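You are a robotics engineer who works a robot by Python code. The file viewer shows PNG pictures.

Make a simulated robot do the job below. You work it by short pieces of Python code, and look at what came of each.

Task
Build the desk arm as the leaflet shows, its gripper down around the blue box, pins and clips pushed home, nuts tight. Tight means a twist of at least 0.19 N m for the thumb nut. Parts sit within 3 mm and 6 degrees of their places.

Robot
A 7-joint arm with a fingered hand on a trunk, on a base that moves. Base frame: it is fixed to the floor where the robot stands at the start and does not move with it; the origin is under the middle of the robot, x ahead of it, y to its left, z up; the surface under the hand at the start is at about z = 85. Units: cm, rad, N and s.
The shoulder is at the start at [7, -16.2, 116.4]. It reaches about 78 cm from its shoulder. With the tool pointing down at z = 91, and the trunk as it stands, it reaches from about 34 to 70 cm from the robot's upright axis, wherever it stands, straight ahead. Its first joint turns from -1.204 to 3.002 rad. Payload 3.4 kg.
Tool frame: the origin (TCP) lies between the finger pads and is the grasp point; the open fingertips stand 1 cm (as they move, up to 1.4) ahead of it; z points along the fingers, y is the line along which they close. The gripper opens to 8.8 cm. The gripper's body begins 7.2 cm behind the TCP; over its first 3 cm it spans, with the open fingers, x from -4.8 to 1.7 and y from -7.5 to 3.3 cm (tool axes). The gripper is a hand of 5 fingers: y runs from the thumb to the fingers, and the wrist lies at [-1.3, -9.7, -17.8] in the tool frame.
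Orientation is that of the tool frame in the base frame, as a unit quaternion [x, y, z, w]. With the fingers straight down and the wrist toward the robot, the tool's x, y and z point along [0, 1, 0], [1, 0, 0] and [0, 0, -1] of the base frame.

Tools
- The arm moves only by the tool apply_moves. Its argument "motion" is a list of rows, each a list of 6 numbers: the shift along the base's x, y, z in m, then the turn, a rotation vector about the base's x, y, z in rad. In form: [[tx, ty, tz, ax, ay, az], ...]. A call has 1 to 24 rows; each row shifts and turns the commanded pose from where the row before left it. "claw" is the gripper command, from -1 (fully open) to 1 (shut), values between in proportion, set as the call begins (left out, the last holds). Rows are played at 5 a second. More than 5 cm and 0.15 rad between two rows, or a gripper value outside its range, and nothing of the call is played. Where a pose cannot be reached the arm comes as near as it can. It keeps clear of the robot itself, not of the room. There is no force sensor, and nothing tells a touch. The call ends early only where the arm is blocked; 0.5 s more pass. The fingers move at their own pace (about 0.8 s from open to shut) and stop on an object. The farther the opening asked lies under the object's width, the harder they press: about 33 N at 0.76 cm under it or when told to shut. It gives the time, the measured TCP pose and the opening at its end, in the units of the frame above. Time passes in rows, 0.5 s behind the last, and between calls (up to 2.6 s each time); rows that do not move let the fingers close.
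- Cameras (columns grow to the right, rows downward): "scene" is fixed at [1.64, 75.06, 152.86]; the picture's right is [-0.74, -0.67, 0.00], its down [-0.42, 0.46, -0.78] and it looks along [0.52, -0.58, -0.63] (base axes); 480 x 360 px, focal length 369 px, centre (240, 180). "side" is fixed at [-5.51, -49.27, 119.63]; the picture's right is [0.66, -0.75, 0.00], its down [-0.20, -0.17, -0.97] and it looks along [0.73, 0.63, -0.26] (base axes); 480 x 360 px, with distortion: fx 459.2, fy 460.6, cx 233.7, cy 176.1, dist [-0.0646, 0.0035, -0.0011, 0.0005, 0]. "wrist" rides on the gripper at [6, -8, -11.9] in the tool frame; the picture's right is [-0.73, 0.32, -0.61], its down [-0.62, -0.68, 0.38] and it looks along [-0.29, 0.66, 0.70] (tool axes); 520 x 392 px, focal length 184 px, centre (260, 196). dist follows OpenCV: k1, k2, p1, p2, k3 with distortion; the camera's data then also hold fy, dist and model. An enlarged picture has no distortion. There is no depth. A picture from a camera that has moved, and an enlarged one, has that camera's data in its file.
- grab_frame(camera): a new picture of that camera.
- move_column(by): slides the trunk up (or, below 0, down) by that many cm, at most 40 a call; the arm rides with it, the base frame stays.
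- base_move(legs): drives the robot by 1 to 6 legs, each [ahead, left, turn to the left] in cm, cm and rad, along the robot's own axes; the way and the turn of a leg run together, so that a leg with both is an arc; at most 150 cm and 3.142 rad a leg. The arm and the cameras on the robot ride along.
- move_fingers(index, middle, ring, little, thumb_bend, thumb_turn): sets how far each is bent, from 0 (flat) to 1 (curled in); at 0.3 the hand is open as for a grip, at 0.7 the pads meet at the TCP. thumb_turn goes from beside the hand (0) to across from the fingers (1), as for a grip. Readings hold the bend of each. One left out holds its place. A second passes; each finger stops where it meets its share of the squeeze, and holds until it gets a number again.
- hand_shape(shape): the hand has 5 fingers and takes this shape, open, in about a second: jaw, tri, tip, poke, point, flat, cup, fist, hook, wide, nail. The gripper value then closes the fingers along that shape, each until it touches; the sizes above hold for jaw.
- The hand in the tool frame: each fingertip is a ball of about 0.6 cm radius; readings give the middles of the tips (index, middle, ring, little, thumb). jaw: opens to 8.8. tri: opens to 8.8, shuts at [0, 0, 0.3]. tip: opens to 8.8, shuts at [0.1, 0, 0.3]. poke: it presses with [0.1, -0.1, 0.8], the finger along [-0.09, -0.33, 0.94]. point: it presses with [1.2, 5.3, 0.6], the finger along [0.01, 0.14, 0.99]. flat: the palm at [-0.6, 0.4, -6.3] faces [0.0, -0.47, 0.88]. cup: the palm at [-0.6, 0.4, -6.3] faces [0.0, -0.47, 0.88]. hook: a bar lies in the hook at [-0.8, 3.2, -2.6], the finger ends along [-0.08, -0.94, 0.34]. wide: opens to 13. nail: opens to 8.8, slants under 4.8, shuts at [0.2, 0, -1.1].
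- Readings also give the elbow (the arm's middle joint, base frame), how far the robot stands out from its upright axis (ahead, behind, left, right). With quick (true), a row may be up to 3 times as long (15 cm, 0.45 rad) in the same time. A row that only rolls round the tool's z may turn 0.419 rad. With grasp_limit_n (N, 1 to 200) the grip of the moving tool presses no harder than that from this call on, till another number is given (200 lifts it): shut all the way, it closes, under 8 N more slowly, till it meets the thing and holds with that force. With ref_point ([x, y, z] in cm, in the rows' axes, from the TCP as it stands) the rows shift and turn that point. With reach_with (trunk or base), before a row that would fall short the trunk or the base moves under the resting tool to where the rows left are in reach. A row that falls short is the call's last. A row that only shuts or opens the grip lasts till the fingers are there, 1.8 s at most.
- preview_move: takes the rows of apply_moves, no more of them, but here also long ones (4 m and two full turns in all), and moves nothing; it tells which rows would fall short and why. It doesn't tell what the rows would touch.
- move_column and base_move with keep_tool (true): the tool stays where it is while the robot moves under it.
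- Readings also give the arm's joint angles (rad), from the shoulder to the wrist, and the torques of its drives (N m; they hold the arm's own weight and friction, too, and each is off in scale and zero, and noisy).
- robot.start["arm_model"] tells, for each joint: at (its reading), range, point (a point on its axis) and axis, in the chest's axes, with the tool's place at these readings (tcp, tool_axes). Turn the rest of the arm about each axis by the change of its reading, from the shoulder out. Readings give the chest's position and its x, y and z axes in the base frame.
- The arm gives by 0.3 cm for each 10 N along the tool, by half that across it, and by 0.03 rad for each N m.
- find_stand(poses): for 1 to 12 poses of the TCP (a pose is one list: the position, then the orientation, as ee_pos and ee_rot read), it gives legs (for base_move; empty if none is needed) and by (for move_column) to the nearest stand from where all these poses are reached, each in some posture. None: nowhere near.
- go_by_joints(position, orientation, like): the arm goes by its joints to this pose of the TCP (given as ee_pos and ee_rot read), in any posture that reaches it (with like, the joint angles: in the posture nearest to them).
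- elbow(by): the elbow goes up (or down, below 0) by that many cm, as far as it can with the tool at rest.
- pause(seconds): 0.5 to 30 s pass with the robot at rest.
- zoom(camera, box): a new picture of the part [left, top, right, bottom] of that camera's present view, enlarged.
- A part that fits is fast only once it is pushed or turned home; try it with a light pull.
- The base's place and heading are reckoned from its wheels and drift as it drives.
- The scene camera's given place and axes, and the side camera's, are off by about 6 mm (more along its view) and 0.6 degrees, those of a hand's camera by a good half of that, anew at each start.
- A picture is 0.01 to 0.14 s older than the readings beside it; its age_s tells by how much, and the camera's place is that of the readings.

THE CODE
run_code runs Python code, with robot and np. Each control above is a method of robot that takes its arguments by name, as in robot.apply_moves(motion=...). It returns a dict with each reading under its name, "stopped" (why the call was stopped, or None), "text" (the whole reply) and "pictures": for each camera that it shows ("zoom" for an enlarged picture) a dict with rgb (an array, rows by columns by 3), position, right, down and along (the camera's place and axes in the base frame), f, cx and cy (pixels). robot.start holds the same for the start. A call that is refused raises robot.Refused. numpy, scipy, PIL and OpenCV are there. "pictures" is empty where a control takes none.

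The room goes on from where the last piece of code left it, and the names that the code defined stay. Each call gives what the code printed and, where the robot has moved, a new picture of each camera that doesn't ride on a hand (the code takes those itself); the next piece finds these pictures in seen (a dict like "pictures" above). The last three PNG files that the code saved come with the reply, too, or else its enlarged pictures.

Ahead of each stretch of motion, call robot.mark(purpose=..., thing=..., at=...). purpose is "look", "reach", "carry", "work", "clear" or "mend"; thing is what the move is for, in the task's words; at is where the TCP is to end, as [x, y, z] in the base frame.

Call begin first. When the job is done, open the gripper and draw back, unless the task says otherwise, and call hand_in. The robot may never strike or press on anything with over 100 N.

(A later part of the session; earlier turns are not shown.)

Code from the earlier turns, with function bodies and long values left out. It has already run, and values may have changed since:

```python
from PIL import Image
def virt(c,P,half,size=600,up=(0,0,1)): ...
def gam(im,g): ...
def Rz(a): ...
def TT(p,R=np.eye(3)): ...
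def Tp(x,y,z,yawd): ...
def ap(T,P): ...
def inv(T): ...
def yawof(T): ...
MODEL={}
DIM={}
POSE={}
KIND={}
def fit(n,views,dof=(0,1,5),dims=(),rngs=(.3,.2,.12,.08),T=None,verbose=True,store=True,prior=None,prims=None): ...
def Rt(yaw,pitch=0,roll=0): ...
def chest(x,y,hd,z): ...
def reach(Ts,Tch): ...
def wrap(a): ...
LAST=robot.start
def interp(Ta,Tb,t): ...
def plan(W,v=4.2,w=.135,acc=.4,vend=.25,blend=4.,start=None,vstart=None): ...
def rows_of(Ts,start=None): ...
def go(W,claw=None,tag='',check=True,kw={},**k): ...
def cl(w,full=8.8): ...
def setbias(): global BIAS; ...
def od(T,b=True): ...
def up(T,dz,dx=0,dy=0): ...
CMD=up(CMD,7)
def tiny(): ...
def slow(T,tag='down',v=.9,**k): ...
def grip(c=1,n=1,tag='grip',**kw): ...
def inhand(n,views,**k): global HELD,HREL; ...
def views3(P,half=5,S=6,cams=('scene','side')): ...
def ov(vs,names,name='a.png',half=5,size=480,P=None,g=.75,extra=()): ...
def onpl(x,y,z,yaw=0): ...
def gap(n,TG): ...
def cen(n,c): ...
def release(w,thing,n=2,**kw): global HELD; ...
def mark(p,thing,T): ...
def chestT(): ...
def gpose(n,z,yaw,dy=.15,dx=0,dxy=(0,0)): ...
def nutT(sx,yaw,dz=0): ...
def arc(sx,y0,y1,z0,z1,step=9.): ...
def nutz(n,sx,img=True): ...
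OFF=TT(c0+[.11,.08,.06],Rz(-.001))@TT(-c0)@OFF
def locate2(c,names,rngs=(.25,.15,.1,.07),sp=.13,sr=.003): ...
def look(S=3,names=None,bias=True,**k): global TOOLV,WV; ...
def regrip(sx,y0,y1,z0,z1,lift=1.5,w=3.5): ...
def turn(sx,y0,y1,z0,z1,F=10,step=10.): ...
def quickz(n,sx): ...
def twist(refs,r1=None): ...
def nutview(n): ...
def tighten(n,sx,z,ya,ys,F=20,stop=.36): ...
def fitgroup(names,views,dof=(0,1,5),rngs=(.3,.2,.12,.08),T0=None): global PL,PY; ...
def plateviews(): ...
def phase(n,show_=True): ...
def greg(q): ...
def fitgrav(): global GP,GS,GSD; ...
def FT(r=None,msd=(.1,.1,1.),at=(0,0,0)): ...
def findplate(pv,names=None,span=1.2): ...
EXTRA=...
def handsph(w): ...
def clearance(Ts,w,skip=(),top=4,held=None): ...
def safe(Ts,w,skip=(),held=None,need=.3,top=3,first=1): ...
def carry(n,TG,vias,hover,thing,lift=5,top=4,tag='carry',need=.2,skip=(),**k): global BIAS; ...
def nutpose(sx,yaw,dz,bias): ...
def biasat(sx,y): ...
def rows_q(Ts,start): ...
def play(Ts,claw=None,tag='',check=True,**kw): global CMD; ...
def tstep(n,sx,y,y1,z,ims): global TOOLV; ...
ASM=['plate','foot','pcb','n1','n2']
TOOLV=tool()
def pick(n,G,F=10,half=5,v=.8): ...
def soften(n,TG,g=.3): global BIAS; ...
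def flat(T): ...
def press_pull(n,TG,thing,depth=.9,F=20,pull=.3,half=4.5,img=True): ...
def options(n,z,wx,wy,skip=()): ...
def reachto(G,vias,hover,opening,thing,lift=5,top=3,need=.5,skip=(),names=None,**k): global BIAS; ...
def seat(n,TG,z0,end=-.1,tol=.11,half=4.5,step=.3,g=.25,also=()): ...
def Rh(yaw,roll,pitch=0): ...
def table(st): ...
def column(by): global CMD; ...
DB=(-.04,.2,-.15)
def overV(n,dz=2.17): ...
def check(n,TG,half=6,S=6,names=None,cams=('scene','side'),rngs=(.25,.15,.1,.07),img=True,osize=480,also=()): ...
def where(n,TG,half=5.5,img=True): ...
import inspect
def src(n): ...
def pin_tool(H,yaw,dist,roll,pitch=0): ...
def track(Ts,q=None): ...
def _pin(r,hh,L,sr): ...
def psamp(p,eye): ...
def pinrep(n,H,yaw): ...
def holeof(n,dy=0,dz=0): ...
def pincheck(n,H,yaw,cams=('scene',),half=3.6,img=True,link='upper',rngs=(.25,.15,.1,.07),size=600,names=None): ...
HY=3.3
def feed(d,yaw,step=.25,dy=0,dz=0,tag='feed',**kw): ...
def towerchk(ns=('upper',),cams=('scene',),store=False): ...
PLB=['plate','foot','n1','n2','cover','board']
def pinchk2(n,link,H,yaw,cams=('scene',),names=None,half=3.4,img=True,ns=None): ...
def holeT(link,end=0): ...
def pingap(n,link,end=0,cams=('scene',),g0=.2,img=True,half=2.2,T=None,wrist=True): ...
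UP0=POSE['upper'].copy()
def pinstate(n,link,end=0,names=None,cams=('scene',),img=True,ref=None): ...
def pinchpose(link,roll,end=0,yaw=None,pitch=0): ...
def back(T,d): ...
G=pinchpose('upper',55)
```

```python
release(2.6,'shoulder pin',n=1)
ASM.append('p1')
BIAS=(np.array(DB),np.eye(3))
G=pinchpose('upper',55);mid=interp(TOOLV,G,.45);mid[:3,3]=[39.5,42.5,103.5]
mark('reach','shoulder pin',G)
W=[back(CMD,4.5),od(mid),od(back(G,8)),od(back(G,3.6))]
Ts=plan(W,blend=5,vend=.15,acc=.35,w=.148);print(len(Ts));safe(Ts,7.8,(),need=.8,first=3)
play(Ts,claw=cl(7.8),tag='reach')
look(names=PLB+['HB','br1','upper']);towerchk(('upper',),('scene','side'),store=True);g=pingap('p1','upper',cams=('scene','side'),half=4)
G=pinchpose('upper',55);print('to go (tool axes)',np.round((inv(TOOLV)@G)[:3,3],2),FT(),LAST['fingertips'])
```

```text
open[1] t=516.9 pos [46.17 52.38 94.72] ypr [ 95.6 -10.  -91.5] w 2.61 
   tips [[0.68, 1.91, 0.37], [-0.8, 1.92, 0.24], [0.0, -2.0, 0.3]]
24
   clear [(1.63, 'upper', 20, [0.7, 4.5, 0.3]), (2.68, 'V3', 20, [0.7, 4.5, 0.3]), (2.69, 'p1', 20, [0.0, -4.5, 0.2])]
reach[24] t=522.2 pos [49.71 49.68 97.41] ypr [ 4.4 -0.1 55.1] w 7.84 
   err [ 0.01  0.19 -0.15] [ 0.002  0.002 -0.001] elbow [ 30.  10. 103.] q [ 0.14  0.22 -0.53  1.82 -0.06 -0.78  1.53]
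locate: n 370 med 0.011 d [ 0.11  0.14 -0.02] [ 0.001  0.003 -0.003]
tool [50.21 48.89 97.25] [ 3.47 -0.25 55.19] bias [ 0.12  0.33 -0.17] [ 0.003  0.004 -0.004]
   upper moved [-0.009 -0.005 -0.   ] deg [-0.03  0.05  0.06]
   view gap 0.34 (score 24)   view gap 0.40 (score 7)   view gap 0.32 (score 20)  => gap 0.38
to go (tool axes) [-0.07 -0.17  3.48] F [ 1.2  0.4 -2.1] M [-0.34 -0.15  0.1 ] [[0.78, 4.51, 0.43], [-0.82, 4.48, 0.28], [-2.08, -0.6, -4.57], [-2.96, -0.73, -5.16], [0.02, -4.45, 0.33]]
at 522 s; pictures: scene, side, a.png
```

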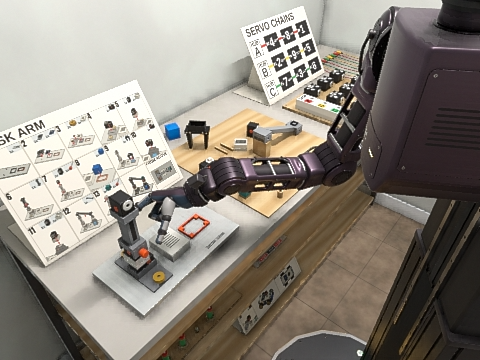

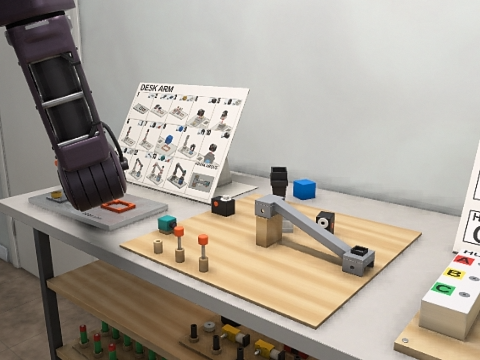

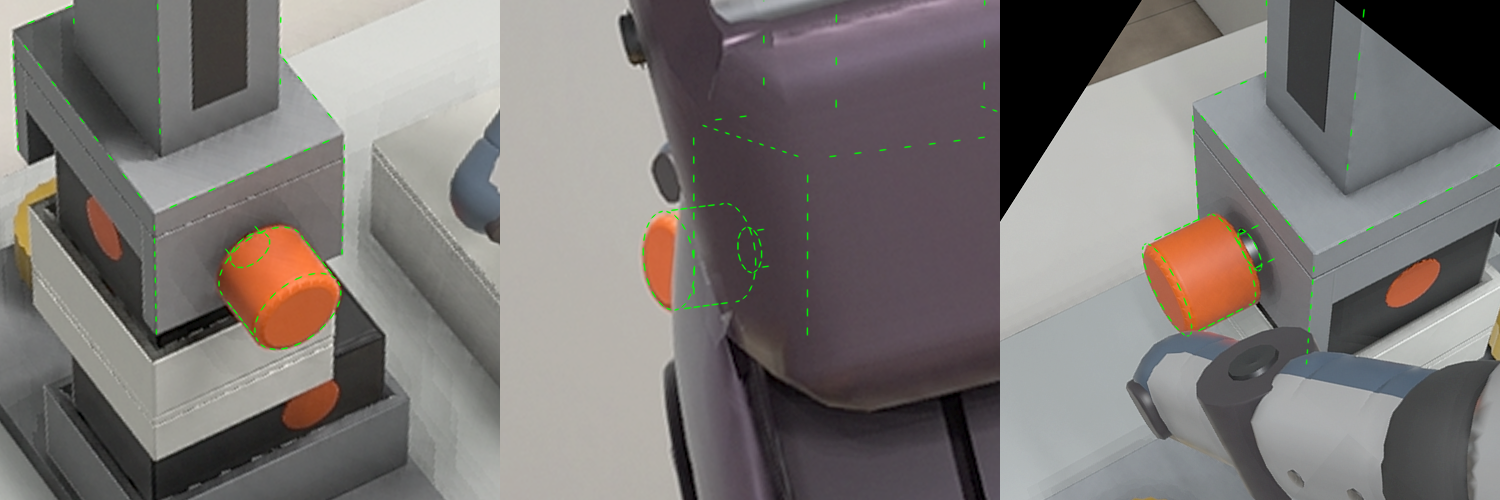

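```python
UP0=POSE['upper'].copy()
slow(G@TT([0,-.05,0]),v=.8)
look(names=PLB+['HB','br1','upper'])
def tipsvs(link,end=0):
    Hf=holeT(link,end);Rl=POSE[link][:3,:3];print('   tips vs hole (link axes)',np.round((ap(TOOLV,np.array(LAST['fingertips'])[[0,1,4]])-Hf[:3,3])@Rl,2).tolist())
tipsvs('upper');g=pingap('p1','upper',cams=('scene',),half=4)
```

```text
down[6] t=523.7 pos [49.19 52.63 95.34] ypr [ 4.3  0.  54.8] w 7.84 
   err [-0.08  0.35 -0.18] [-0.002  0.004 -0.007] elbow [ 30.  13. 103.] q [ 0.19  0.16 -0.59  1.68 -0.16 -0.71  1.61]
locate: n 320 med 0.011 d [ 0.07 -0.03  0.01] [ 0.002  0.001 -0.001]
tool [49.68 51.67 95.22] [ 3.56 -0.03 54.89] bias [-0.01  0.32 -0.16] [ 0.001  0.005 -0.007]
   tips vs hole (link axes) [[6.2, 0.53, 0.57], [6.17, -0.51, -0.65], [-2.76, 0.04, 0.01]]
   view gap 0.34 (score 24)   view gap 0.32 (score 17)  => gap 0.32
at 524 s; pictures: scene, side, a.png
```

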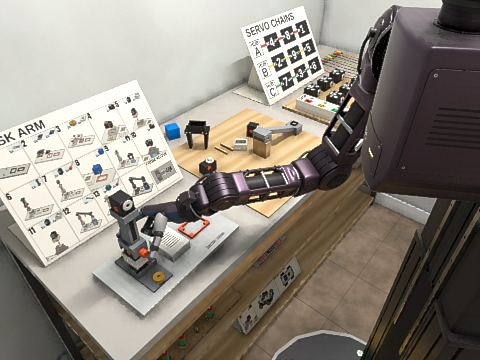

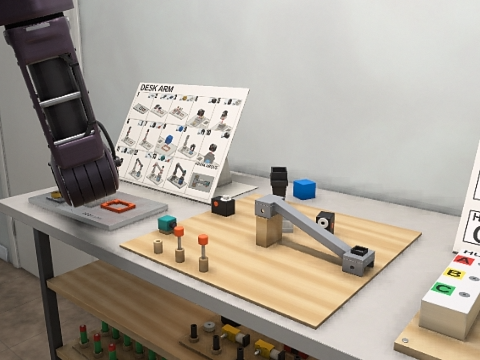

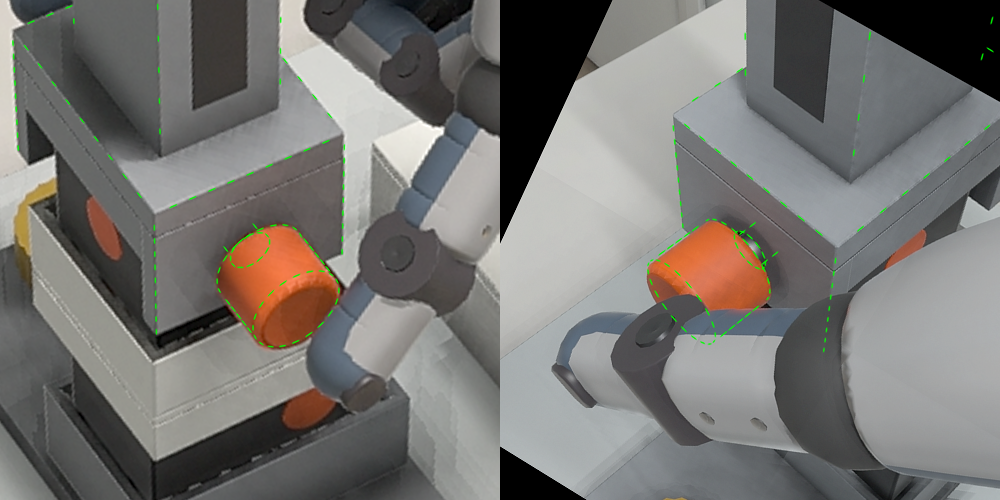

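```python
mark('work','shoulder pin',G)
grip(1,grasp_limit_n=6)
g=pinstate('p1','upper',ref=UP0,names=PLB);tipsvs('upper')
```

```text
grip[1] t=525.6 pos [49.19 52.6  95.32] ypr [ 4.3  0.  54.8] w 5.53 
   tips [[0.67, 3.4, 0.3], [-0.74, 3.4, 0.39], [0.0, -3.29, 0.35]]
locate: n 203 med 0.009 d [0.05 0.02 0.01] [-0.     0.    -0.001]
tool [49.66 51.7  95.19] [ 3.52  0.02 54.76] 
   upper moved [-0.027 -0.002  0.03 ] deg [-0.06 -0.2  -0.01]
   since start [-0.027 -0.002  0.03 ] [-0.06 -0.2  -0.01]
   view gap 0.04 (score 23)   view gap 0.06 (score 20)  => gap 0.06
   in hand [ 0.01 -2.96  0.26] F [ 0.7 -1.6 -1.6] M [-0.26 -0.12  0.3 ] [[0.67, 3.4, 0.3], [-0.74, 3.4, 0.39], [0.0, -3.29, 0.35]]
   tips vs hole (link axes) [[5.1, 0.39, 0.49], [5.1, -0.35, -0.71], [-1.59, 0.07, -0.06]]
at 526 s; pictures: scene, side, a.png
```

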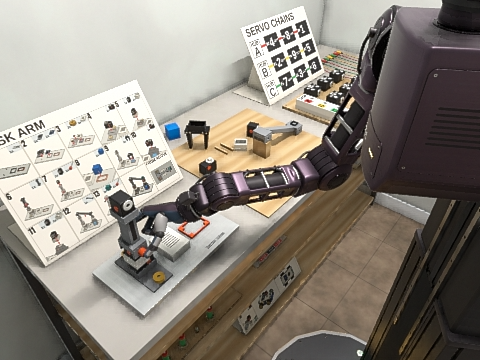

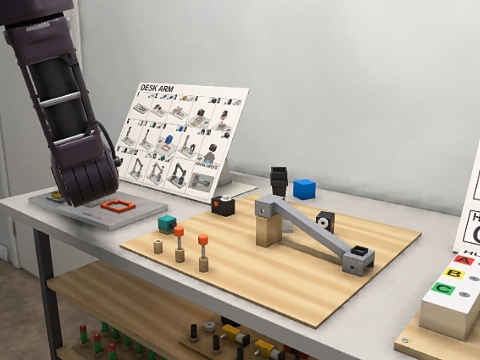

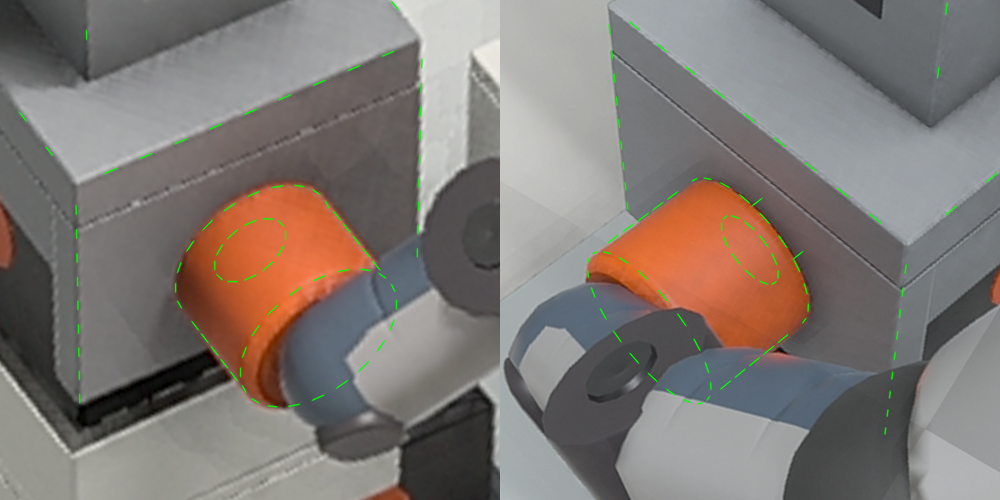

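```python
Hf=holeT('upper');A6=[virt(c,Hf[:3,3],1.6,500)['rgb'] for c in views3(Hf[:3,3],2,cams=('scene',))]
grip(1,grasp_limit_n=18,n=2)
g=pinstate('p1','upper',ref=UP0,names=PLB,img=False);tipsvs('upper')
Hf=holeT('upper');A18=[virt(c,Hf[:3,3],1.6,500)['rgb'] for c in views3(Hf[:3,3],2,cams=('scene',))]
Image.fromarray(gam(np.vstack([np.hstack(A6),np.hstack(A18)]),.7)).save('a.png')
```

```text
grip[2] t=526.5 pos [49.19 52.59 95.32] ypr [ 4.3  0.  54.8] w 5.29 
   tips [[0.74, 3.31, 0.31], [-0.77, 3.24, 0.29], [0.14, -3.28, 0.28]]
locate: n 202 med 0.009 d [0.05 0.03 0.01] [-0.     0.    -0.001]
tool [49.67 51.7  95.2 ] [ 3.53  0.02 54.75] 
   upper moved [-0.007  0.007 -0.   ] deg [-0.06  0.01 -0.17]
   since start [-0.034  0.005  0.03 ] [-0.12 -0.19 -0.18]
   view gap 0.04 (score 24)   view gap 0.06 (score 18)  => gap 0.04
   in hand [ 0.02 -2.95  0.27] F [ 0.7 -1.8 -1.4] M [-0.27 -0.11  0.32] [[0.74, 3.31, 0.31], [-0.77, 3.24, 0.29], [0.14, -3.28, 0.28]]
   tips vs hole (link axes) [[5.02, 0.44, 0.54], [4.95, -0.44, -0.68], [-1.57, 0.08, 0.09]]
at 527 s; pictures: scene, side, t.png, a.png
```

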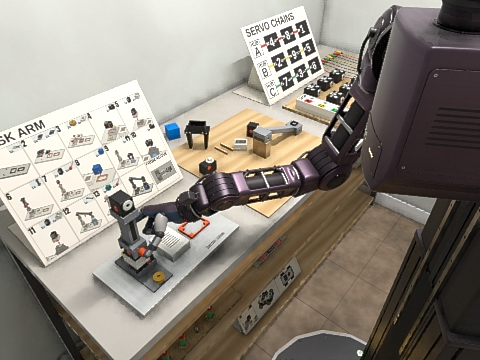

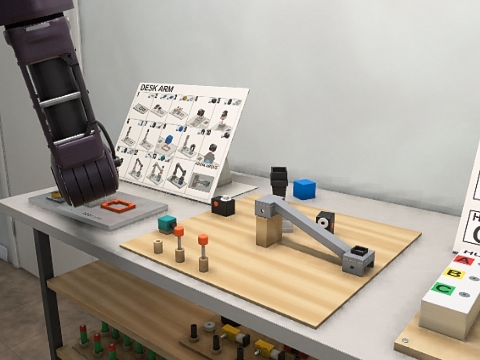

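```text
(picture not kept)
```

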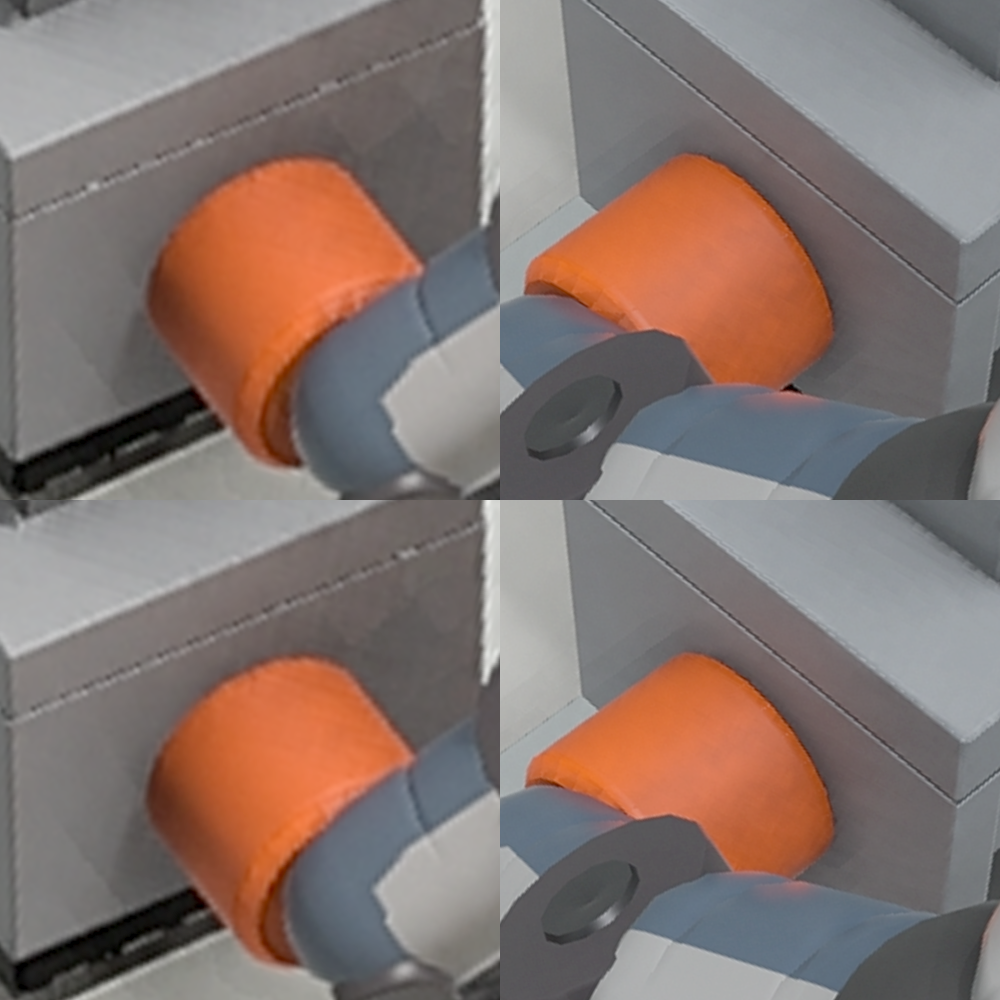

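```python
print({k:v for k,v in LAST.items() if 'bend' in k or 'finger' in k})
grip(cl(7.0),n=1,tag='open')
print({k:v for k,v in LAST.items() if 'bend' in k})
g=pinstate('p1','upper',ref=UP0,names=PLB,img=False);tipsvs('upper')
```

```text
{'bend': [0.45, 0.45, 1.0, 1.0, 0.48, 0.99], 'fingertips': [[0.74, 3.31, 0.31], [-0.77, 3.24, 0.29], [-2.14, -0.46, -5.42], [-3.1, -0.48, -5.91], [0.14, -3.28, 0.28]]}
open[1] t=527.8 pos [49.18 52.6  95.33] ypr [ 4.3  0.  54.8] w 7.16 
   tips [[0.69, 4.07, 0.28], [-0.67, 4.15, 0.27], [0.02, -4.2, 0.38]]
{'bend': [0.38, 0.38, 0.97, 0.97, 0.37, 0.98]}
locate: n 201 med 0.008 d [0.05 0.03 0.01] [ 0.     0.    -0.001]
tool [49.66 51.7  95.2 ] [ 3.53  0.02 54.76] 
   upper moved [-0.006 -0.001 -0.006] deg [0.05 0.03 0.04]
   since start [-0.04   0.004  0.023] [-0.07 -0.16 -0.14]
   view gap 0.06 (score 27)   view gap 0.08 (score 18)  => gap 0.08
   in hand [ 0.   -2.99  0.27] F [ 0.7 -1.8 -1.3] M [-0.26 -0.11  0.32] [[0.69, 4.07, 0.28], [-0.67, 4.15, 0.27], [0.02, -4.2, 0.38]]
   tips vs hole (link axes) [[5.78, 0.39, 0.53], [5.85, -0.4, -0.57], [-2.49, 0.1, -0.05]]
at 528 s; pictures: scene, side, t.png
```

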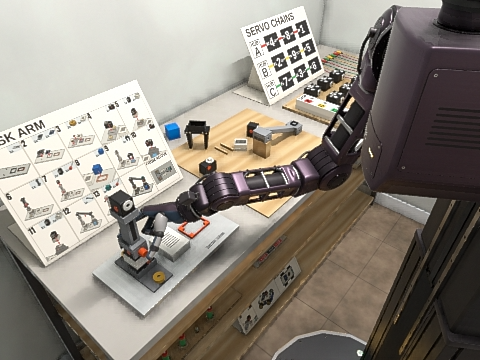

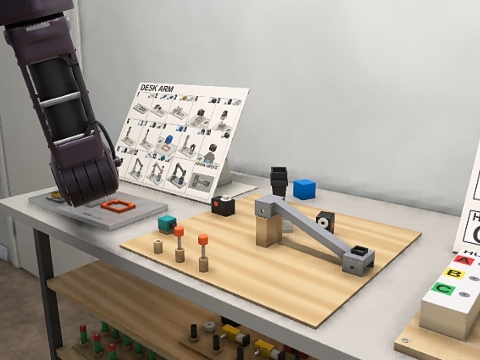

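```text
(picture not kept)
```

```python
Hf=holeT('upper');B0=[virt(c,Hf[:3,3],1.6,500)['rgb'] for c in views3(Hf[:3,3],2,cams=('scene',))]
Rl=POSE['upper'][:3,:3];tipI=np.array(LAST['fingertips'][0]);UP1=POSE['upper'].copy()
def idx_at(x,rot=-8):
    R=TOOLV[:3,:3]@Rz(np.radians(rot));return TT(Hf[:3,3]+Rl@[x,0,0]-R@tipI,R)
setbias();Ta=idx_at(5.62);print(clearance(Ta,7.1,(),3))
go([od(Ta)],tag='side',v=.5,w=.06,acc=.6,vend=.5)
look(names=PLB,bias=False);tipsvs('upper');tiny()
```

```text
bias [-0.04  0.35 -0.18] [-0.001  0.004 -0.008]
[(0.4, 'p1', 0, [0.7, 4.1, 0.3]), (0.41, 'upper', 0, [0.7, 4.1, 0.3]), (0.9, 'V3', 0, [0.7, 4.1, 0.3])]
side[4] t=529.0 pos [49.29 51.8  94.35] ypr [ 9.4  6.9 54.6] w 7.16 
   err [-0.01  0.24 -0.18] [ 0.002 -0.001  0.002] elbow [ 31.  11. 103.] q [ 0.18  0.22 -0.62  1.65 -0.18 -0.55  1.57]
locate: n 187 med 0.009 d [-0.02  0.05  0.06] [-0.     0.002 -0.002]
tool [49.69 50.93 94.27] [ 8.53  6.72 54.65] 
   tips vs hole (link axes) [[5.62, -0.04, 0.07], [5.89, -0.81, -1.02], [-2.48, -1.04, -1.47]]
at 529 s; pictures: scene, side, t.png
```

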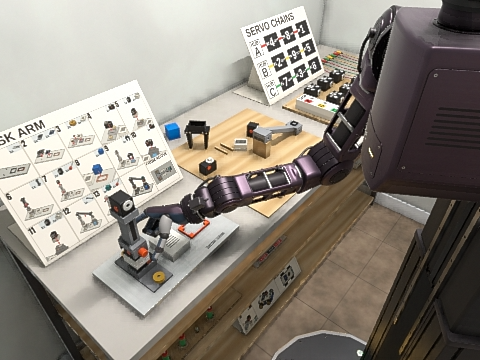

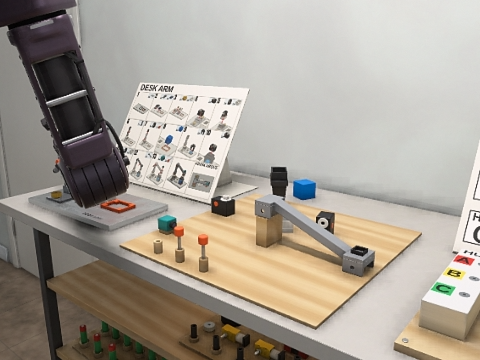

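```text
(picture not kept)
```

```python
feed(-.6,3.5,.15,dz=-.03,dy=.02,tag='try')
g=pinstate('p1','upper',ref=UP1,names=PLB,img=False);tipsvs('upper')
Hf=holeT('upper');B1=[virt(c,Hf[:3,3],1.6,500)['rgb'] for c in views3(Hf[:3,3],2,cams=('scene',))]
Image.fromarray(gam(np.vstack([np.hstack(B0),np.hstack(B1)]),.7)).save('a.png')
```

```text
try[4] t=530.3 pos [48.8  51.71 94.4 ] ypr [ 9.3  6.7 54.6] w 7.12 
   err [ 0.1   0.17 -0.1 ] [ 0.     0.002 -0.   ] elbow [ 30.  11. 103.] q [ 0.16  0.21 -0.62  1.66 -0.2  -0.56  1.57]
locate: n 178 med 0.010 d [-0.05  0.13  0.01] [ 0.001  0.001 -0.002]
tool [49.16 50.92 94.27] [ 8.42  6.68 54.67] 
   upper moved [-0.149  0.034 -0.002] deg [-0.03 -0.82 -0.49]
   since start [-0.149  0.034 -0.002] [-0.03 -0.82 -0.49]
   view gap 0.16 (score 15)   view gap 0.20 (score 17)  => gap 0.20
   in hand [ 1.57 -2.53  0.44] F [ 1.6 -0.9 -1.6] M [-0.26 -0.12  0.29] [[0.69, 4.07, 0.28], [-0.67, 4.15, 0.27], [0.02, -4.2, 0.38]]
   tips vs hole (link axes) [[5.26, -0.03, 0.03], [5.52, -0.8, -1.06], [-2.84, -1.08, -1.39]]
at 530 s; pictures: scene, side, t.png, a.png
```

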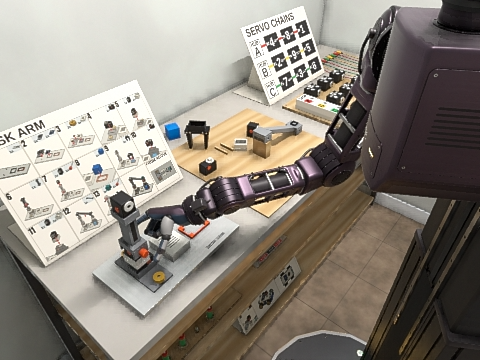

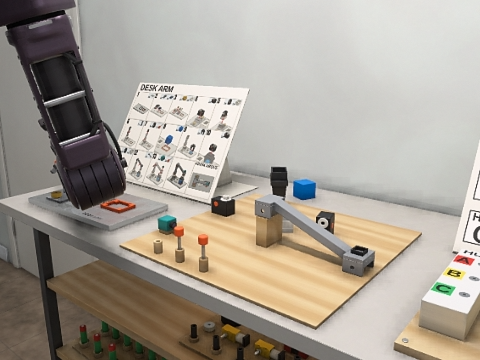

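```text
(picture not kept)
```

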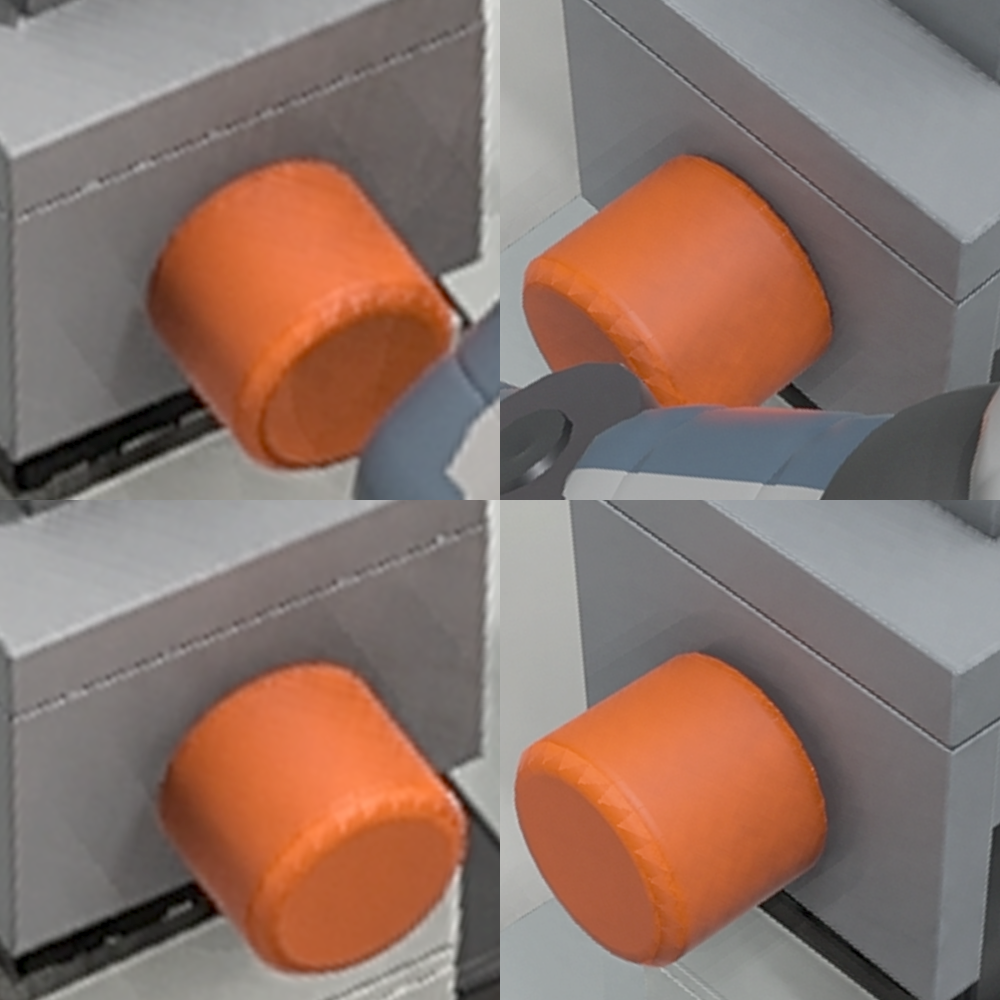

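```python
POSE['upper']=UP1.copy();G=pinchpose('upper',55)@TT([0,-.05,0])
BIAS=(np.array([-.03,.27,-.14]),np.eye(3))
go([od(G)],tag='centre',v=.6,w=.07,acc=.6,vend=.5)
look(names=PLB,bias=False);tipsvs('upper')
tp=(ap(TOOLV,np.array(LAST['fingertips'])[4])-holeT('upper')[:3,3])@POSE['upper'][:3,:3]
if np.hypot(*tp[1:])<.25:
    grip(1,grasp_limit_n=6);grip(1,grasp_limit_n=26,n=2)
g=pinstate('p1','upper',ref=UP1,names=PLB);tipsvs('upper')
```

```text
centre[4] t=531.5 pos [49.35 52.56 95.28] ypr [ 4.2  0.2 55.1] w 7.11 
   err [-0.02  0.21 -0.23] [ 0.002 -0.003 -0.002] elbow [ 30.  13. 103.] q [ 0.18  0.15 -0.58  1.68 -0.16 -0.7   1.6 ]
locate: n 189 med 0.011 d [-0.01  0.05  0.01] [-0.     0.001 -0.003]
tool [49.76 51.69 95.16] [ 3.34  0.14 55.11] 
   tips vs hole (link axes) [[5.88, 0.35, 0.5], [5.96, -0.43, -0.61], [-2.39, 0.09, -0.1]]
grip[1] t=533.2 pos [49.34 52.57 95.28] ypr [ 4.2  0.2 55.1] w 5.59 
   tips [[0.75, 3.16, 0.36], [-0.76, 3.32, 0.26], [-0.03, -3.69, 0.3]]
grip[2] t=534.0 pos [49.34 52.57 95.28] ypr [ 4.2  0.2 55.1] w 5.16 
   tips [[0.69, 3.12, 0.28], [-0.73, 3.17, 0.34], [0.02, -3.46, 0.33]]
locate: n 188 med 0.009 d [ 0.01  0.06 -0.  ] [-0.     0.    -0.002]
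tool [49.78 51.7  95.14] [ 3.39  0.15 55.12] 
   upper moved [-0.042  0.009 -0.004] deg [ 0.04  0.02 -0.17]
   since start [-0.042  0.009 -0.004] [ 0.04  0.02 -0.17]
   view gap 0.04 (score 19)   view gap 0.06 (score 11)  => gap 0.04
   in hand [ 0.07 -3.11  0.25] F [ 0.9 -0.5 -1.6] M [-0.27 -0.13  0.27] [[0.69, 3.12, 0.28], [-0.73, 3.17, 0.34], [0.02, -3.46, 0.33]]
   tips vs hole (link axes) [[4.99, 0.38, 0.49], [5.04, -0.39, -0.71], [-1.59, 0.04, -0.09]]
at 534 s; pictures: scene, side, a.png
```

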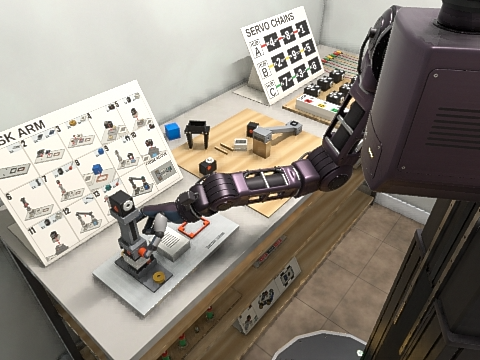

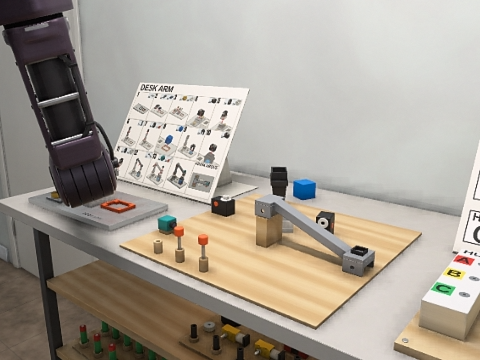

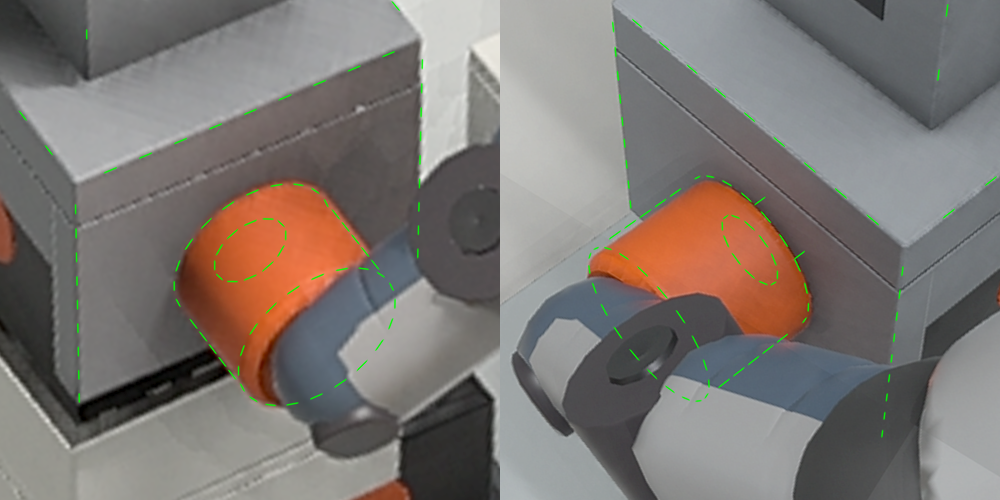

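```python
bx,by,bh=LAST['robot x, y, heading'];print(LAST['robot x, y, heading'],LAST['chest position'],LAST['trunk travel left (down, up)'])
cp=np.array(LAST['chest position']);yb=yawof(POSE['blue'])
def gp2(n,z,yaw,pitch=0,roll=0,dy=.12,dxy=(0,0),dx=0):
    R=Rt(yaw,pitch,roll);return TT(ap(POSE[n],[dxy[0],dxy[1],z])+R@[dx,dy,-.3],R)
for cz in (132.3,126,120,114):
    Tc=TT([cp[0],cp[1],cz],Rz(bh));o=[]
    for nm,yw,ax,sg in (('y0',yb,'p',1),('y+90',yb+90,'r',-1),('y-90',yb-90,'r',1)):
        an=np.arange(0,61,5);Ts=[gp2('blue',2.8,yw,a if ax=='p' else 0,sg*a if ax=='r' else 0) for a in an]
        ok=reach([od(T,False) for T in Ts],Tc)&reach([od(up(T,6),False) for T in Ts],Tc);o.append('%s %s'%(nm,an[ok]))
    print(cz,' | '.join(o))
print(np.round(Rt(yb+90,0,-30)[:,2],2),np.round(Rt(yb,30,0)[:,2],2))
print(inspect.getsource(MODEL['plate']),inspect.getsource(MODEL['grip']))
tiny()
```

```text
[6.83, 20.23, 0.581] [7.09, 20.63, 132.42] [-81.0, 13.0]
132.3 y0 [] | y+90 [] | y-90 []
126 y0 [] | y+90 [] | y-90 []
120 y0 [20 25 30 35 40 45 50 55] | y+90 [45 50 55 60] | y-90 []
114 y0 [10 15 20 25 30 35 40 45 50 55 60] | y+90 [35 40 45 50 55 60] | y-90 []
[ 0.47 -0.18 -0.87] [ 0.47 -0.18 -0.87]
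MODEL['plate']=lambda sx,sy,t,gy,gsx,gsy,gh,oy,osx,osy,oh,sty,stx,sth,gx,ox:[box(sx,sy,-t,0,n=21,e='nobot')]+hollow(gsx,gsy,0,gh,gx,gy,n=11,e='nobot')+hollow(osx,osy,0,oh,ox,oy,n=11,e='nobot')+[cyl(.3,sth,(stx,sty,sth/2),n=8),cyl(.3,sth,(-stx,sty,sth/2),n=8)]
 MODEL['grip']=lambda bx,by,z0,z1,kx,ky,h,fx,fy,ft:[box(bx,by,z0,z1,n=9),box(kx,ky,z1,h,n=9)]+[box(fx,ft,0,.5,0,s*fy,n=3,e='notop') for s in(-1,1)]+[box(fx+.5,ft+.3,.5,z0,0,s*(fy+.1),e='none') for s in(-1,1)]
at 534 s; pictures: t.png
```

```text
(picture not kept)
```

```python
import itertools,time
PB=onpl(0,-8.12,-.03)
def opts(n,z,TGp,zs=(0,7),lean=0):
    "which hand yaws serve both the pick and the placing"
    o=[]
    for k in range(4):
        y=wrap(yawof(POSE[n])+90*k);y2=wrap(yawof(TGp)+90*k)
        o.append((round(y),round(y2),[od(up(gpose(n,z,y),d),False) for d in zs],[od(TT(ap(TGp,[0,0,z+d]),Rt(y2)),False) for d in zs]))
    return o
need={'blue':opts('blue',3.1,PB),'grip':opts('grip',8.6,PB),'HA':opts('HA',3.1,PB@Tp(0,0,7.22,180)),'br2':opts('br2',2.2,PB@Tp(0,-.9,10.9,0)),'V2':opts('V2',4.05,PB@Tp(0,-.9,11.93,0))}
def show_st(st,keys):
    Tc=chest(*st);o=[]
    for n in keys:
        a=[reach(p,Tc).all() for _,_,p,q in need[n]];b=[reach(q,Tc).all() for _,_,p,q in need[n]]
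        o.append('%s pick%s put%s'%(n,[e[0] for e,k in zip(need[n],a) if k],[e[1] for e,k in zip(need[n],b) if k]))
    print(st,' | '.join(o))
t0=time.time()
for st in [(6.83,20.23,33.3,114),(6.83,20.23,33.3,108),(9.5,20.2,33.3,114),(9.5,20.2,50,114),(9.5,16,50,116),(9.5,16,50,120),(9.5,16,65,120),(9.5,12,65,120),(9.5,12,65,124)]:
    show_st(st,['blue','grip'])
print(time.time()-t0);tiny()
```

```text
(6.83, 20.23, 33.3, 114) blue pick[] put[4, 94] | grip pick[37] put[4, 94]
(6.83, 20.23, 33.3, 108) blue pick[] put[4, 94] | grip pick[37] put[4, 94]
(9.5, 20.2, 33.3, 114) blue pick[-21] put[4, 94] | grip pick[37] put[4, 94]
(9.5, 20.2, 50, 114) blue pick[-21] put[94] | grip pick[-53, 37] put[94]
(9.5, 16, 50, 116) blue pick[-21] put[94, -176] | grip pick[-53, 37] put[94]
(9.5, 16, 50, 120) blue pick[-21] put[94, -176] | grip pick[-53, 37] put[94]
(9.5, 16, 65, 120) blue pick[-21] put[94] | grip pick[-53, 37] put[94]
(9.5, 12, 65, 120) blue pick[-21] put[94, -176] | grip pick[-53, 37] put[94]
(9.5, 12, 65, 124) blue pick[-21] put[94, -176] | grip pick[-53, 37] put[94]
11.38889741897583
at 534 s; pictures: t.png
```

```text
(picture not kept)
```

```python
BIAS=(np.array(DB),np.eye(3))
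GB=gp2('blue',2.7,yb,12,0)
DZ=19
Hv=up(GB,4.5+DZ)
mid=interp(TOOLV,Hv,.4);mid[:3,3]=[58,31,108]
W=[back(CMD,8),od(mid),od(Hv)]
Ts=plan(W,blend=6,vend=.15,acc=.3,w=.145,v=4.6);print(len(Ts));safe(Ts,7.0,(),need=.2,first=1)
k=track(Ts);print(np.round(k[::2],2),np.round(k[-1],2))
print(robot.preview_move(motion=rows_of(Ts+[od(up(GB,DZ))]))['text'])
print(clearance([up(GB,d) for d in (10,5,0)],5.6,('blue',),3));tiny()
```

```text
18
   clear [(1.59, 'upper', 0, [0.7, 4.1, 0.3]), (2.58, 'V3', 0, [0.7, 4.1, 0.3]), (3.01, 'p1', 0, [0.0, -4.1, 0.2])]
[[ 0.17  0.2  -0.57  1.75 -0.12 -0.74  1.6   0.  ]
 [ 0.12  0.35 -0.53  1.99 -0.01 -0.88  1.58  0.  ]
 [ 0.17  0.52 -0.44  2.19  0.12 -1.21  1.56  0.  ]
 [ 0.44  0.9  -0.63  2.26  0.31 -1.38  1.8   0.  ]
 [ 0.6   1.05 -0.68  2.11  0.48 -1.37  1.71  0.  ]
 [ 0.72  1.06 -0.69  1.85  0.55 -1.34  1.51  0.  ]
 [ 0.86  1.01 -0.73  1.52  0.54 -1.31  1.27  0.  ]
 [ 1.04  0.9  -0.78  1.12  0.47 -1.21  1.04  0.  ]
 [ 1.17  0.8  -0.81  0.79  0.41 -1.1   0.91  0.  ]] [ 1.2   0.78 -0.82  0.72  0.41 -1.07  0.89  0.  ]
every row is in reach
fingertips at the last pose, as now bent (base frame): [[92.6, 10.6, 107.4], [92.1, 9.3, 107.4], [87.2, 9.7, 112.3], [86.9, 8.7, 112.8], [86.3, 12.3, 106.1]]
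[(-0.2, 'grip', 2, [-3.3, -6.0, -9.2]), (1.43, 'table', 2, [0.0, -3.4, 0.2]), (2.23, 'leaflet', 0, [6.2, -8.3, -12.2])]
at 534 s; pictures: scene, side, t.png
```

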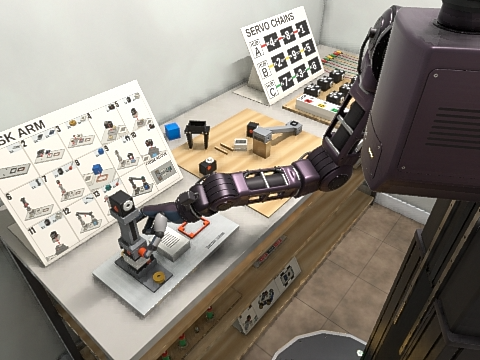

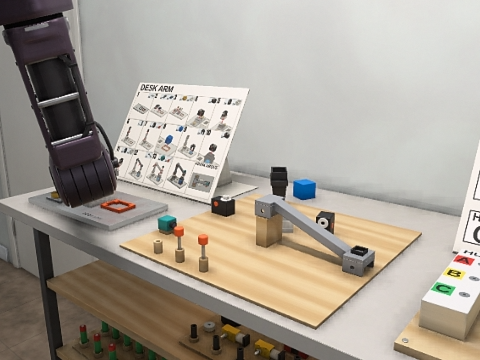

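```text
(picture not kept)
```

```python
q0=k[-1,:7]
for DZ in (19,22):
  for p,r in ((0,0),(3,0),(6,0),(3,-8),(6,-8),(3,8),(6,8)):
    GB=gp2('blue',2.95,yb,p,r);kk=track([od(up(GB,DZ+4.5)),od(up(GB,DZ))],q0)
    print(DZ,p,r,np.round(kk[:,3],2),np.round(kk[:,7],3),[(a[0],a[1],a[3]) for a in clearance([up(GB,d) for d in (10,5,0)],5.6,('blue','table'),2)])
print([ (e[2],np.round(e[1],2)) for e in EXTRA]);print(EXTRA[0][0])
tiny()
```

```text
19 0 0 [0.35 0.35] [0.05  0.066] [(2.19, 'grip', [-3.3, -6.0, -9.2]), (3.14, 'leaflet', [6.2, -8.3, -12.2])]
19 3 0 [0.35 0.35] [0.019 0.036] [(1.64, 'grip', [-3.3, -6.0, -9.2]), (2.89, 'leaflet', [6.2, -8.3, -12.2])]
19 6 0 [0.46 0.35] [0.    0.007] [(1.09, 'grip', [-3.3, -6.0, -9.2]), (2.66, 'leaflet', [6.2, -8.3, -12.2])]
19 3 -8 [0.35 0.35] [0.057 0.075] [(1.46, 'leaflet', [6.2, -8.3, -12.2]), (2.31, 'grip', [-3.3, -6.0, -9.2])]
19 6 -8 [0.35 0.35] [0.028 0.047] [(1.2, 'leaflet', [6.2, -8.3, -12.2]), (1.83, 'grip', [-3.3, -6.0, -9.2])]
19 3 8 [0.48 0.35] [0.    0.003] [(1.38, 'grip', [-3.3, -6.0, -9.2]), (3.67, 'board', [0.0, -3.4, 0.2])]
19 6 8 [0.64 0.54] [0. 0.] [(0.87, 'grip', [-3.3, -6.0, -9.2]), (3.58, 'board', [0.0, -3.4, 0.2])]
22 0 0 [0.35 0.35] [0.047 0.054] [(2.19, 'grip', [-3.3, -6.0, -9.2]), (3.14, 'leaflet', [6.2, -8.3, -12.2])]
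22 3 0 [0.35 0.35] [0.015 0.023] [(1.64, 'grip', [-3.3, -6.0, -9.2]), (2.89, 'leaflet', [6.2, -8.3, -12.2])]
22 6 0 [0.49 0.42] [0. 0.] [(1.09, 'grip', [-3.3, -6.0, -9.2]), (2.66, 'leaflet', [6.2, -8.3, -12.2])]
22 3 -8 [0.35 0.35] [0.053 0.061] [(1.46, 'leaflet', [6.2, -8.3, -12.2]), (2.31, 'grip', [-3.3, -6.0, -9.2])]
22 6 -8 [0.35 0.35] [0.023 0.033] [(1.2, 'leaflet', [6.2, -8.3, -12.2]), (1.83, 'grip', [-3.3, -6.0, -9.2])]
22 3 8 [0.51 0.45] [0. 0.] [(1.38, 'grip', [-3.3, -6.0, -9.2]), (3.67, 'board', [0.0, -3.4, 0.2])]
22 6 8 [0.66 0.61] [0. 0.] [(0.87, 'grip', [-3.3, -6.0, -9.2]), (3.58, 'board', [0.0, -3.4, 0.2])]
[('leaflet', array([[ 0.87, -0.02,  0.49, 69.15],
       [ 0.02,  1.  ,  0.01, 23.1 ],
       [-0.5 ,  0.  ,  0.87, 85.45],
       [ 0.  ,  0.  ,  0.  ,  1.  ]])), ('table', array([[ 1. ,  0. ,  0. , 68.6],
       [ 0. ,  1. ,  0. ,  0. ],
       [ 0. ,  0. ,  1. , 84.9],
       [ 0. ,  0. ,  0. ,  1. ]]))]
[{'k': 'b', 'h': array([ 0.2  , 20.955, 14.964]), 'T': array([[ 1.   ,  0.   ,  0.   ,  0.2  ],
       [ 0.   ,  1.   ,  0.   , 20.955],
       [ 0.   ,  0.   ,  1.   , 14.964],
       [ 0.   ,  0.   ,  0.   ,  1.   ]]), 'n': 7, 'e': 'all'}]
at 534 s; pictures: t.png
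```

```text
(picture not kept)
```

```python
for cz in (118,121,124,128):
    show_st((7.09,20.63,33.3,cz),['blue','grip','HA','br2','V2'])
tiny()
```

```text
(7.09, 20.63, 33.3, 118) blue pick[] put[4, 94] | grip pick[37] put[4, 94] | HA pick[0, 90] put[4, 94] | br2 pick[40, -50] put[4, 94] | V2 pick[16, -74] put[4, 94]
(7.09, 20.63, 33.3, 121) blue pick[] put[4, 94] | grip pick[37] put[4, 94] | HA pick[0, 90] put[4, 94] | br2 pick[40, -50] put[4, 94] | V2 pick[16, -74] put[4, 94]
(7.09, 20.63, 33.3, 124) blue pick[] put[4, 94, -176] | grip pick[-53, 37] put[4, 94] | HA pick[0, 90] put[4, 94] | br2 pick[40, -50] put[4, 94] | V2 pick[16, -74] put[4, 94]
(7.09, 20.63, 33.3, 128) blue pick[] put[4, 94, -176] | grip pick[-53, 37] put[4, 94, -176] | HA pick[0, 90] put[4, 94] | br2 pick[40, -50] put[4, 94] | V2 pick[16, -74] put[4, 94]
at 534 s; pictures: t.png
```

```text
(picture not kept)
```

```python
release(7.1,'shoulder pin',n=1,grasp_limit_n=10)
look(names=PLB,bias=False);towerchk(('upper','V1'),store=True);g=pingap('p1','upper',img=False)
BIAS=(np.array(DB),np.eye(3))
GB=gp2('blue',2.95,yb,4,8);DZ=22
Hv=up(GB,5.5+DZ);mid=interp(TOOLV,Hv,.4);mid[:3,3]=[58,31,108]
Ts=plan([back(CMD,8),od(mid),od(Hv)],blend=6,vend=.15,acc=.3,w=.145,v=4.6);safe(Ts,7.1,(),need=.2,first=1)
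mark('reach','blue box',GB)
play(Ts,tag='reach')
column(-DZ)
look()
vs=views3(cen('blue',WV),4.5);fit('blue',vs,dof=(0,1,2,5));ov(vs,['blue','grip'],half=6,size=460)
print(clearance([TOOLV],7.1,('blue','table'),2))
```

```text
open[1] t=535.3 pos [49.35 52.55 95.27] ypr [ 4.2  0.2 55.1] w 7.32 
   tips [[0.76, 4.11, 0.33], [-0.7, 4.14, 0.31], [0.02, -4.34, 0.32]]
locate: n 189 med 0.010 d [0.01 0.06 0.01] [-0.     0.    -0.002]
tool [49.78 51.69 95.15] [ 3.38  0.17 55.11] 
   upper moved [-0.007  0.001 -0.004] deg [-0. -0. -0.]
   V1 moved [0.087 0.044 0.014] deg [ 0.16 -1.07  1.42]
   view gap 0.08 (score 22)   view gap 0.06 (score 14)  => gap 0.06
   clear [(1.66, 'upper', 0, [0.7, 4.1, 0.3]), (2.65, 'V3', 0, [0.7, 4.1, 0.3]), (3.06, 'p1', 0, [0.0, -4.1, 0.2])]
reach[18] t=539.9 pos [ 89.46  11.05 115.95] ypr [-20.4   4.    8.1] w 7.26 
   err [-0.04  0.24  0.03] [ 0.003 -0.001  0.002] elbow [ 52.   6. 129.] q [ 1.33  0.79 -0.76  0.65  0.6  -1.14  0.73]
col t=543.7 pos [89.48 11.1  94.01] ypr [-20.4   4.    8.1] w 7.26 
[7.25, 20.47, 110.47] [-0.02  0.29  0.09]
locate: n 124 med 0.012 d [ 0.04  0.   -0.02] [ 0.     0.008 -0.002]
tool [89.44  9.7  93.85] [-21.18   3.58   7.99] bias [0.02 0.3  0.07] [0.003 0.007 0.   ]
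blue [89.30 9.68 84.90] yaw -21.2 up(0.000 0.000) {} n [99, 99, 78] med 0.007
[(3.79, 'grip', 0, [0.0, -4.3, -0.4]), (4.45, 'leaflet', 0, [6.2, -8.3, -12.2])]
at 544 s; pictures: scene, side, t.png, a.png
```

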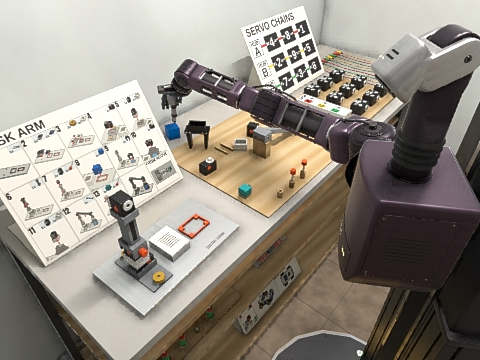

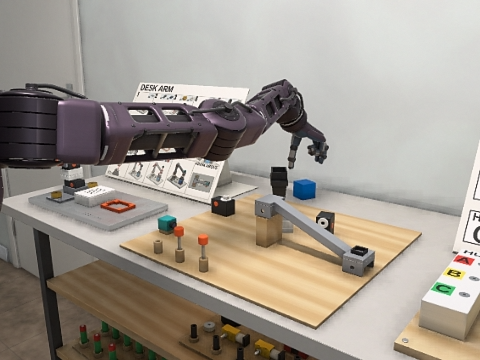

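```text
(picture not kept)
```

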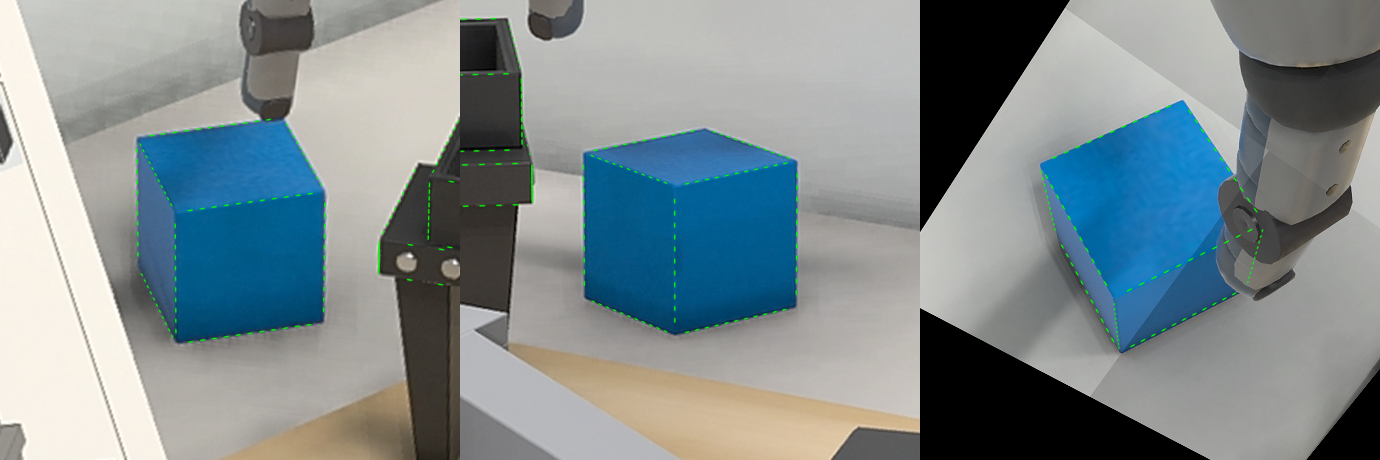

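```python
yb=yawof(POSE['blue']);GB=gp2('blue',3.1,yb,4,8)
print(clearance([up(GB,d) for d in (3,0)],5.6,('blue','table'),2))
go([od(GB)],claw=cl(5.6),tag='down',v=.9,w=.05,acc=.5,vend=.4)
grip(1,grasp_limit_n=10);look();vs=views3(cen('blue',WV),5);inhand('blue',vs);print(FT())
T=fit('grip',views3(cen('grip',WV),6),store=False)
ov(vs,['blue','grip'],half=6,size=460)
```

```text
[(1.31, 'grip', 1, [-3.3, -6.0, -9.2]), (3.72, 'board', 1, [0.0, -3.4, 0.2])]
down[8] t=545.7 pos [89.37 11.07 88.34] ypr [-20.4   4.2   7.7] w 5.66 
   err [-0.06  0.35 -0.03] [-0.004  0.005  0.003] elbow [ 52.   6. 105.] q [ 1.22  0.78 -0.8   0.62  0.62 -1.02  0.79]
grip[1] t=547.0 pos [89.38 11.08 88.35] ypr [-20.4   4.2   7.7] w 3.66 
   tips [[0.67, 2.13, 0.33], [-0.78, 2.2, 0.31], [-0.02, -2.7, 0.24]]
locate: n 81 med 0.013 d [-0.02 -0.01  0.25] [-0.     0.002 -0.003]
tool [89.28  9.67 88.47] [-21.26   4.12   7.64] bias [-0.07  0.36  0.23] [-0.004  0.007 -0.001]
blue [89.05 9.79 84.93] yaw -21.7 up(-0.009 0.004) {} n [91, 95, 52] med 0.010
   in hand [-0.44 -0.51  3.48] tilt [0.062 0.134]
F [-1.  -0.5  0.2] M [-0.05 -0.    0.04]
grip [77.19 9.04 85.45] yaw -52.5 up(0.000 0.000) {} n [174, 149, 8] med 0.012
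at 547 s; pictures: scene, side, a.png
```

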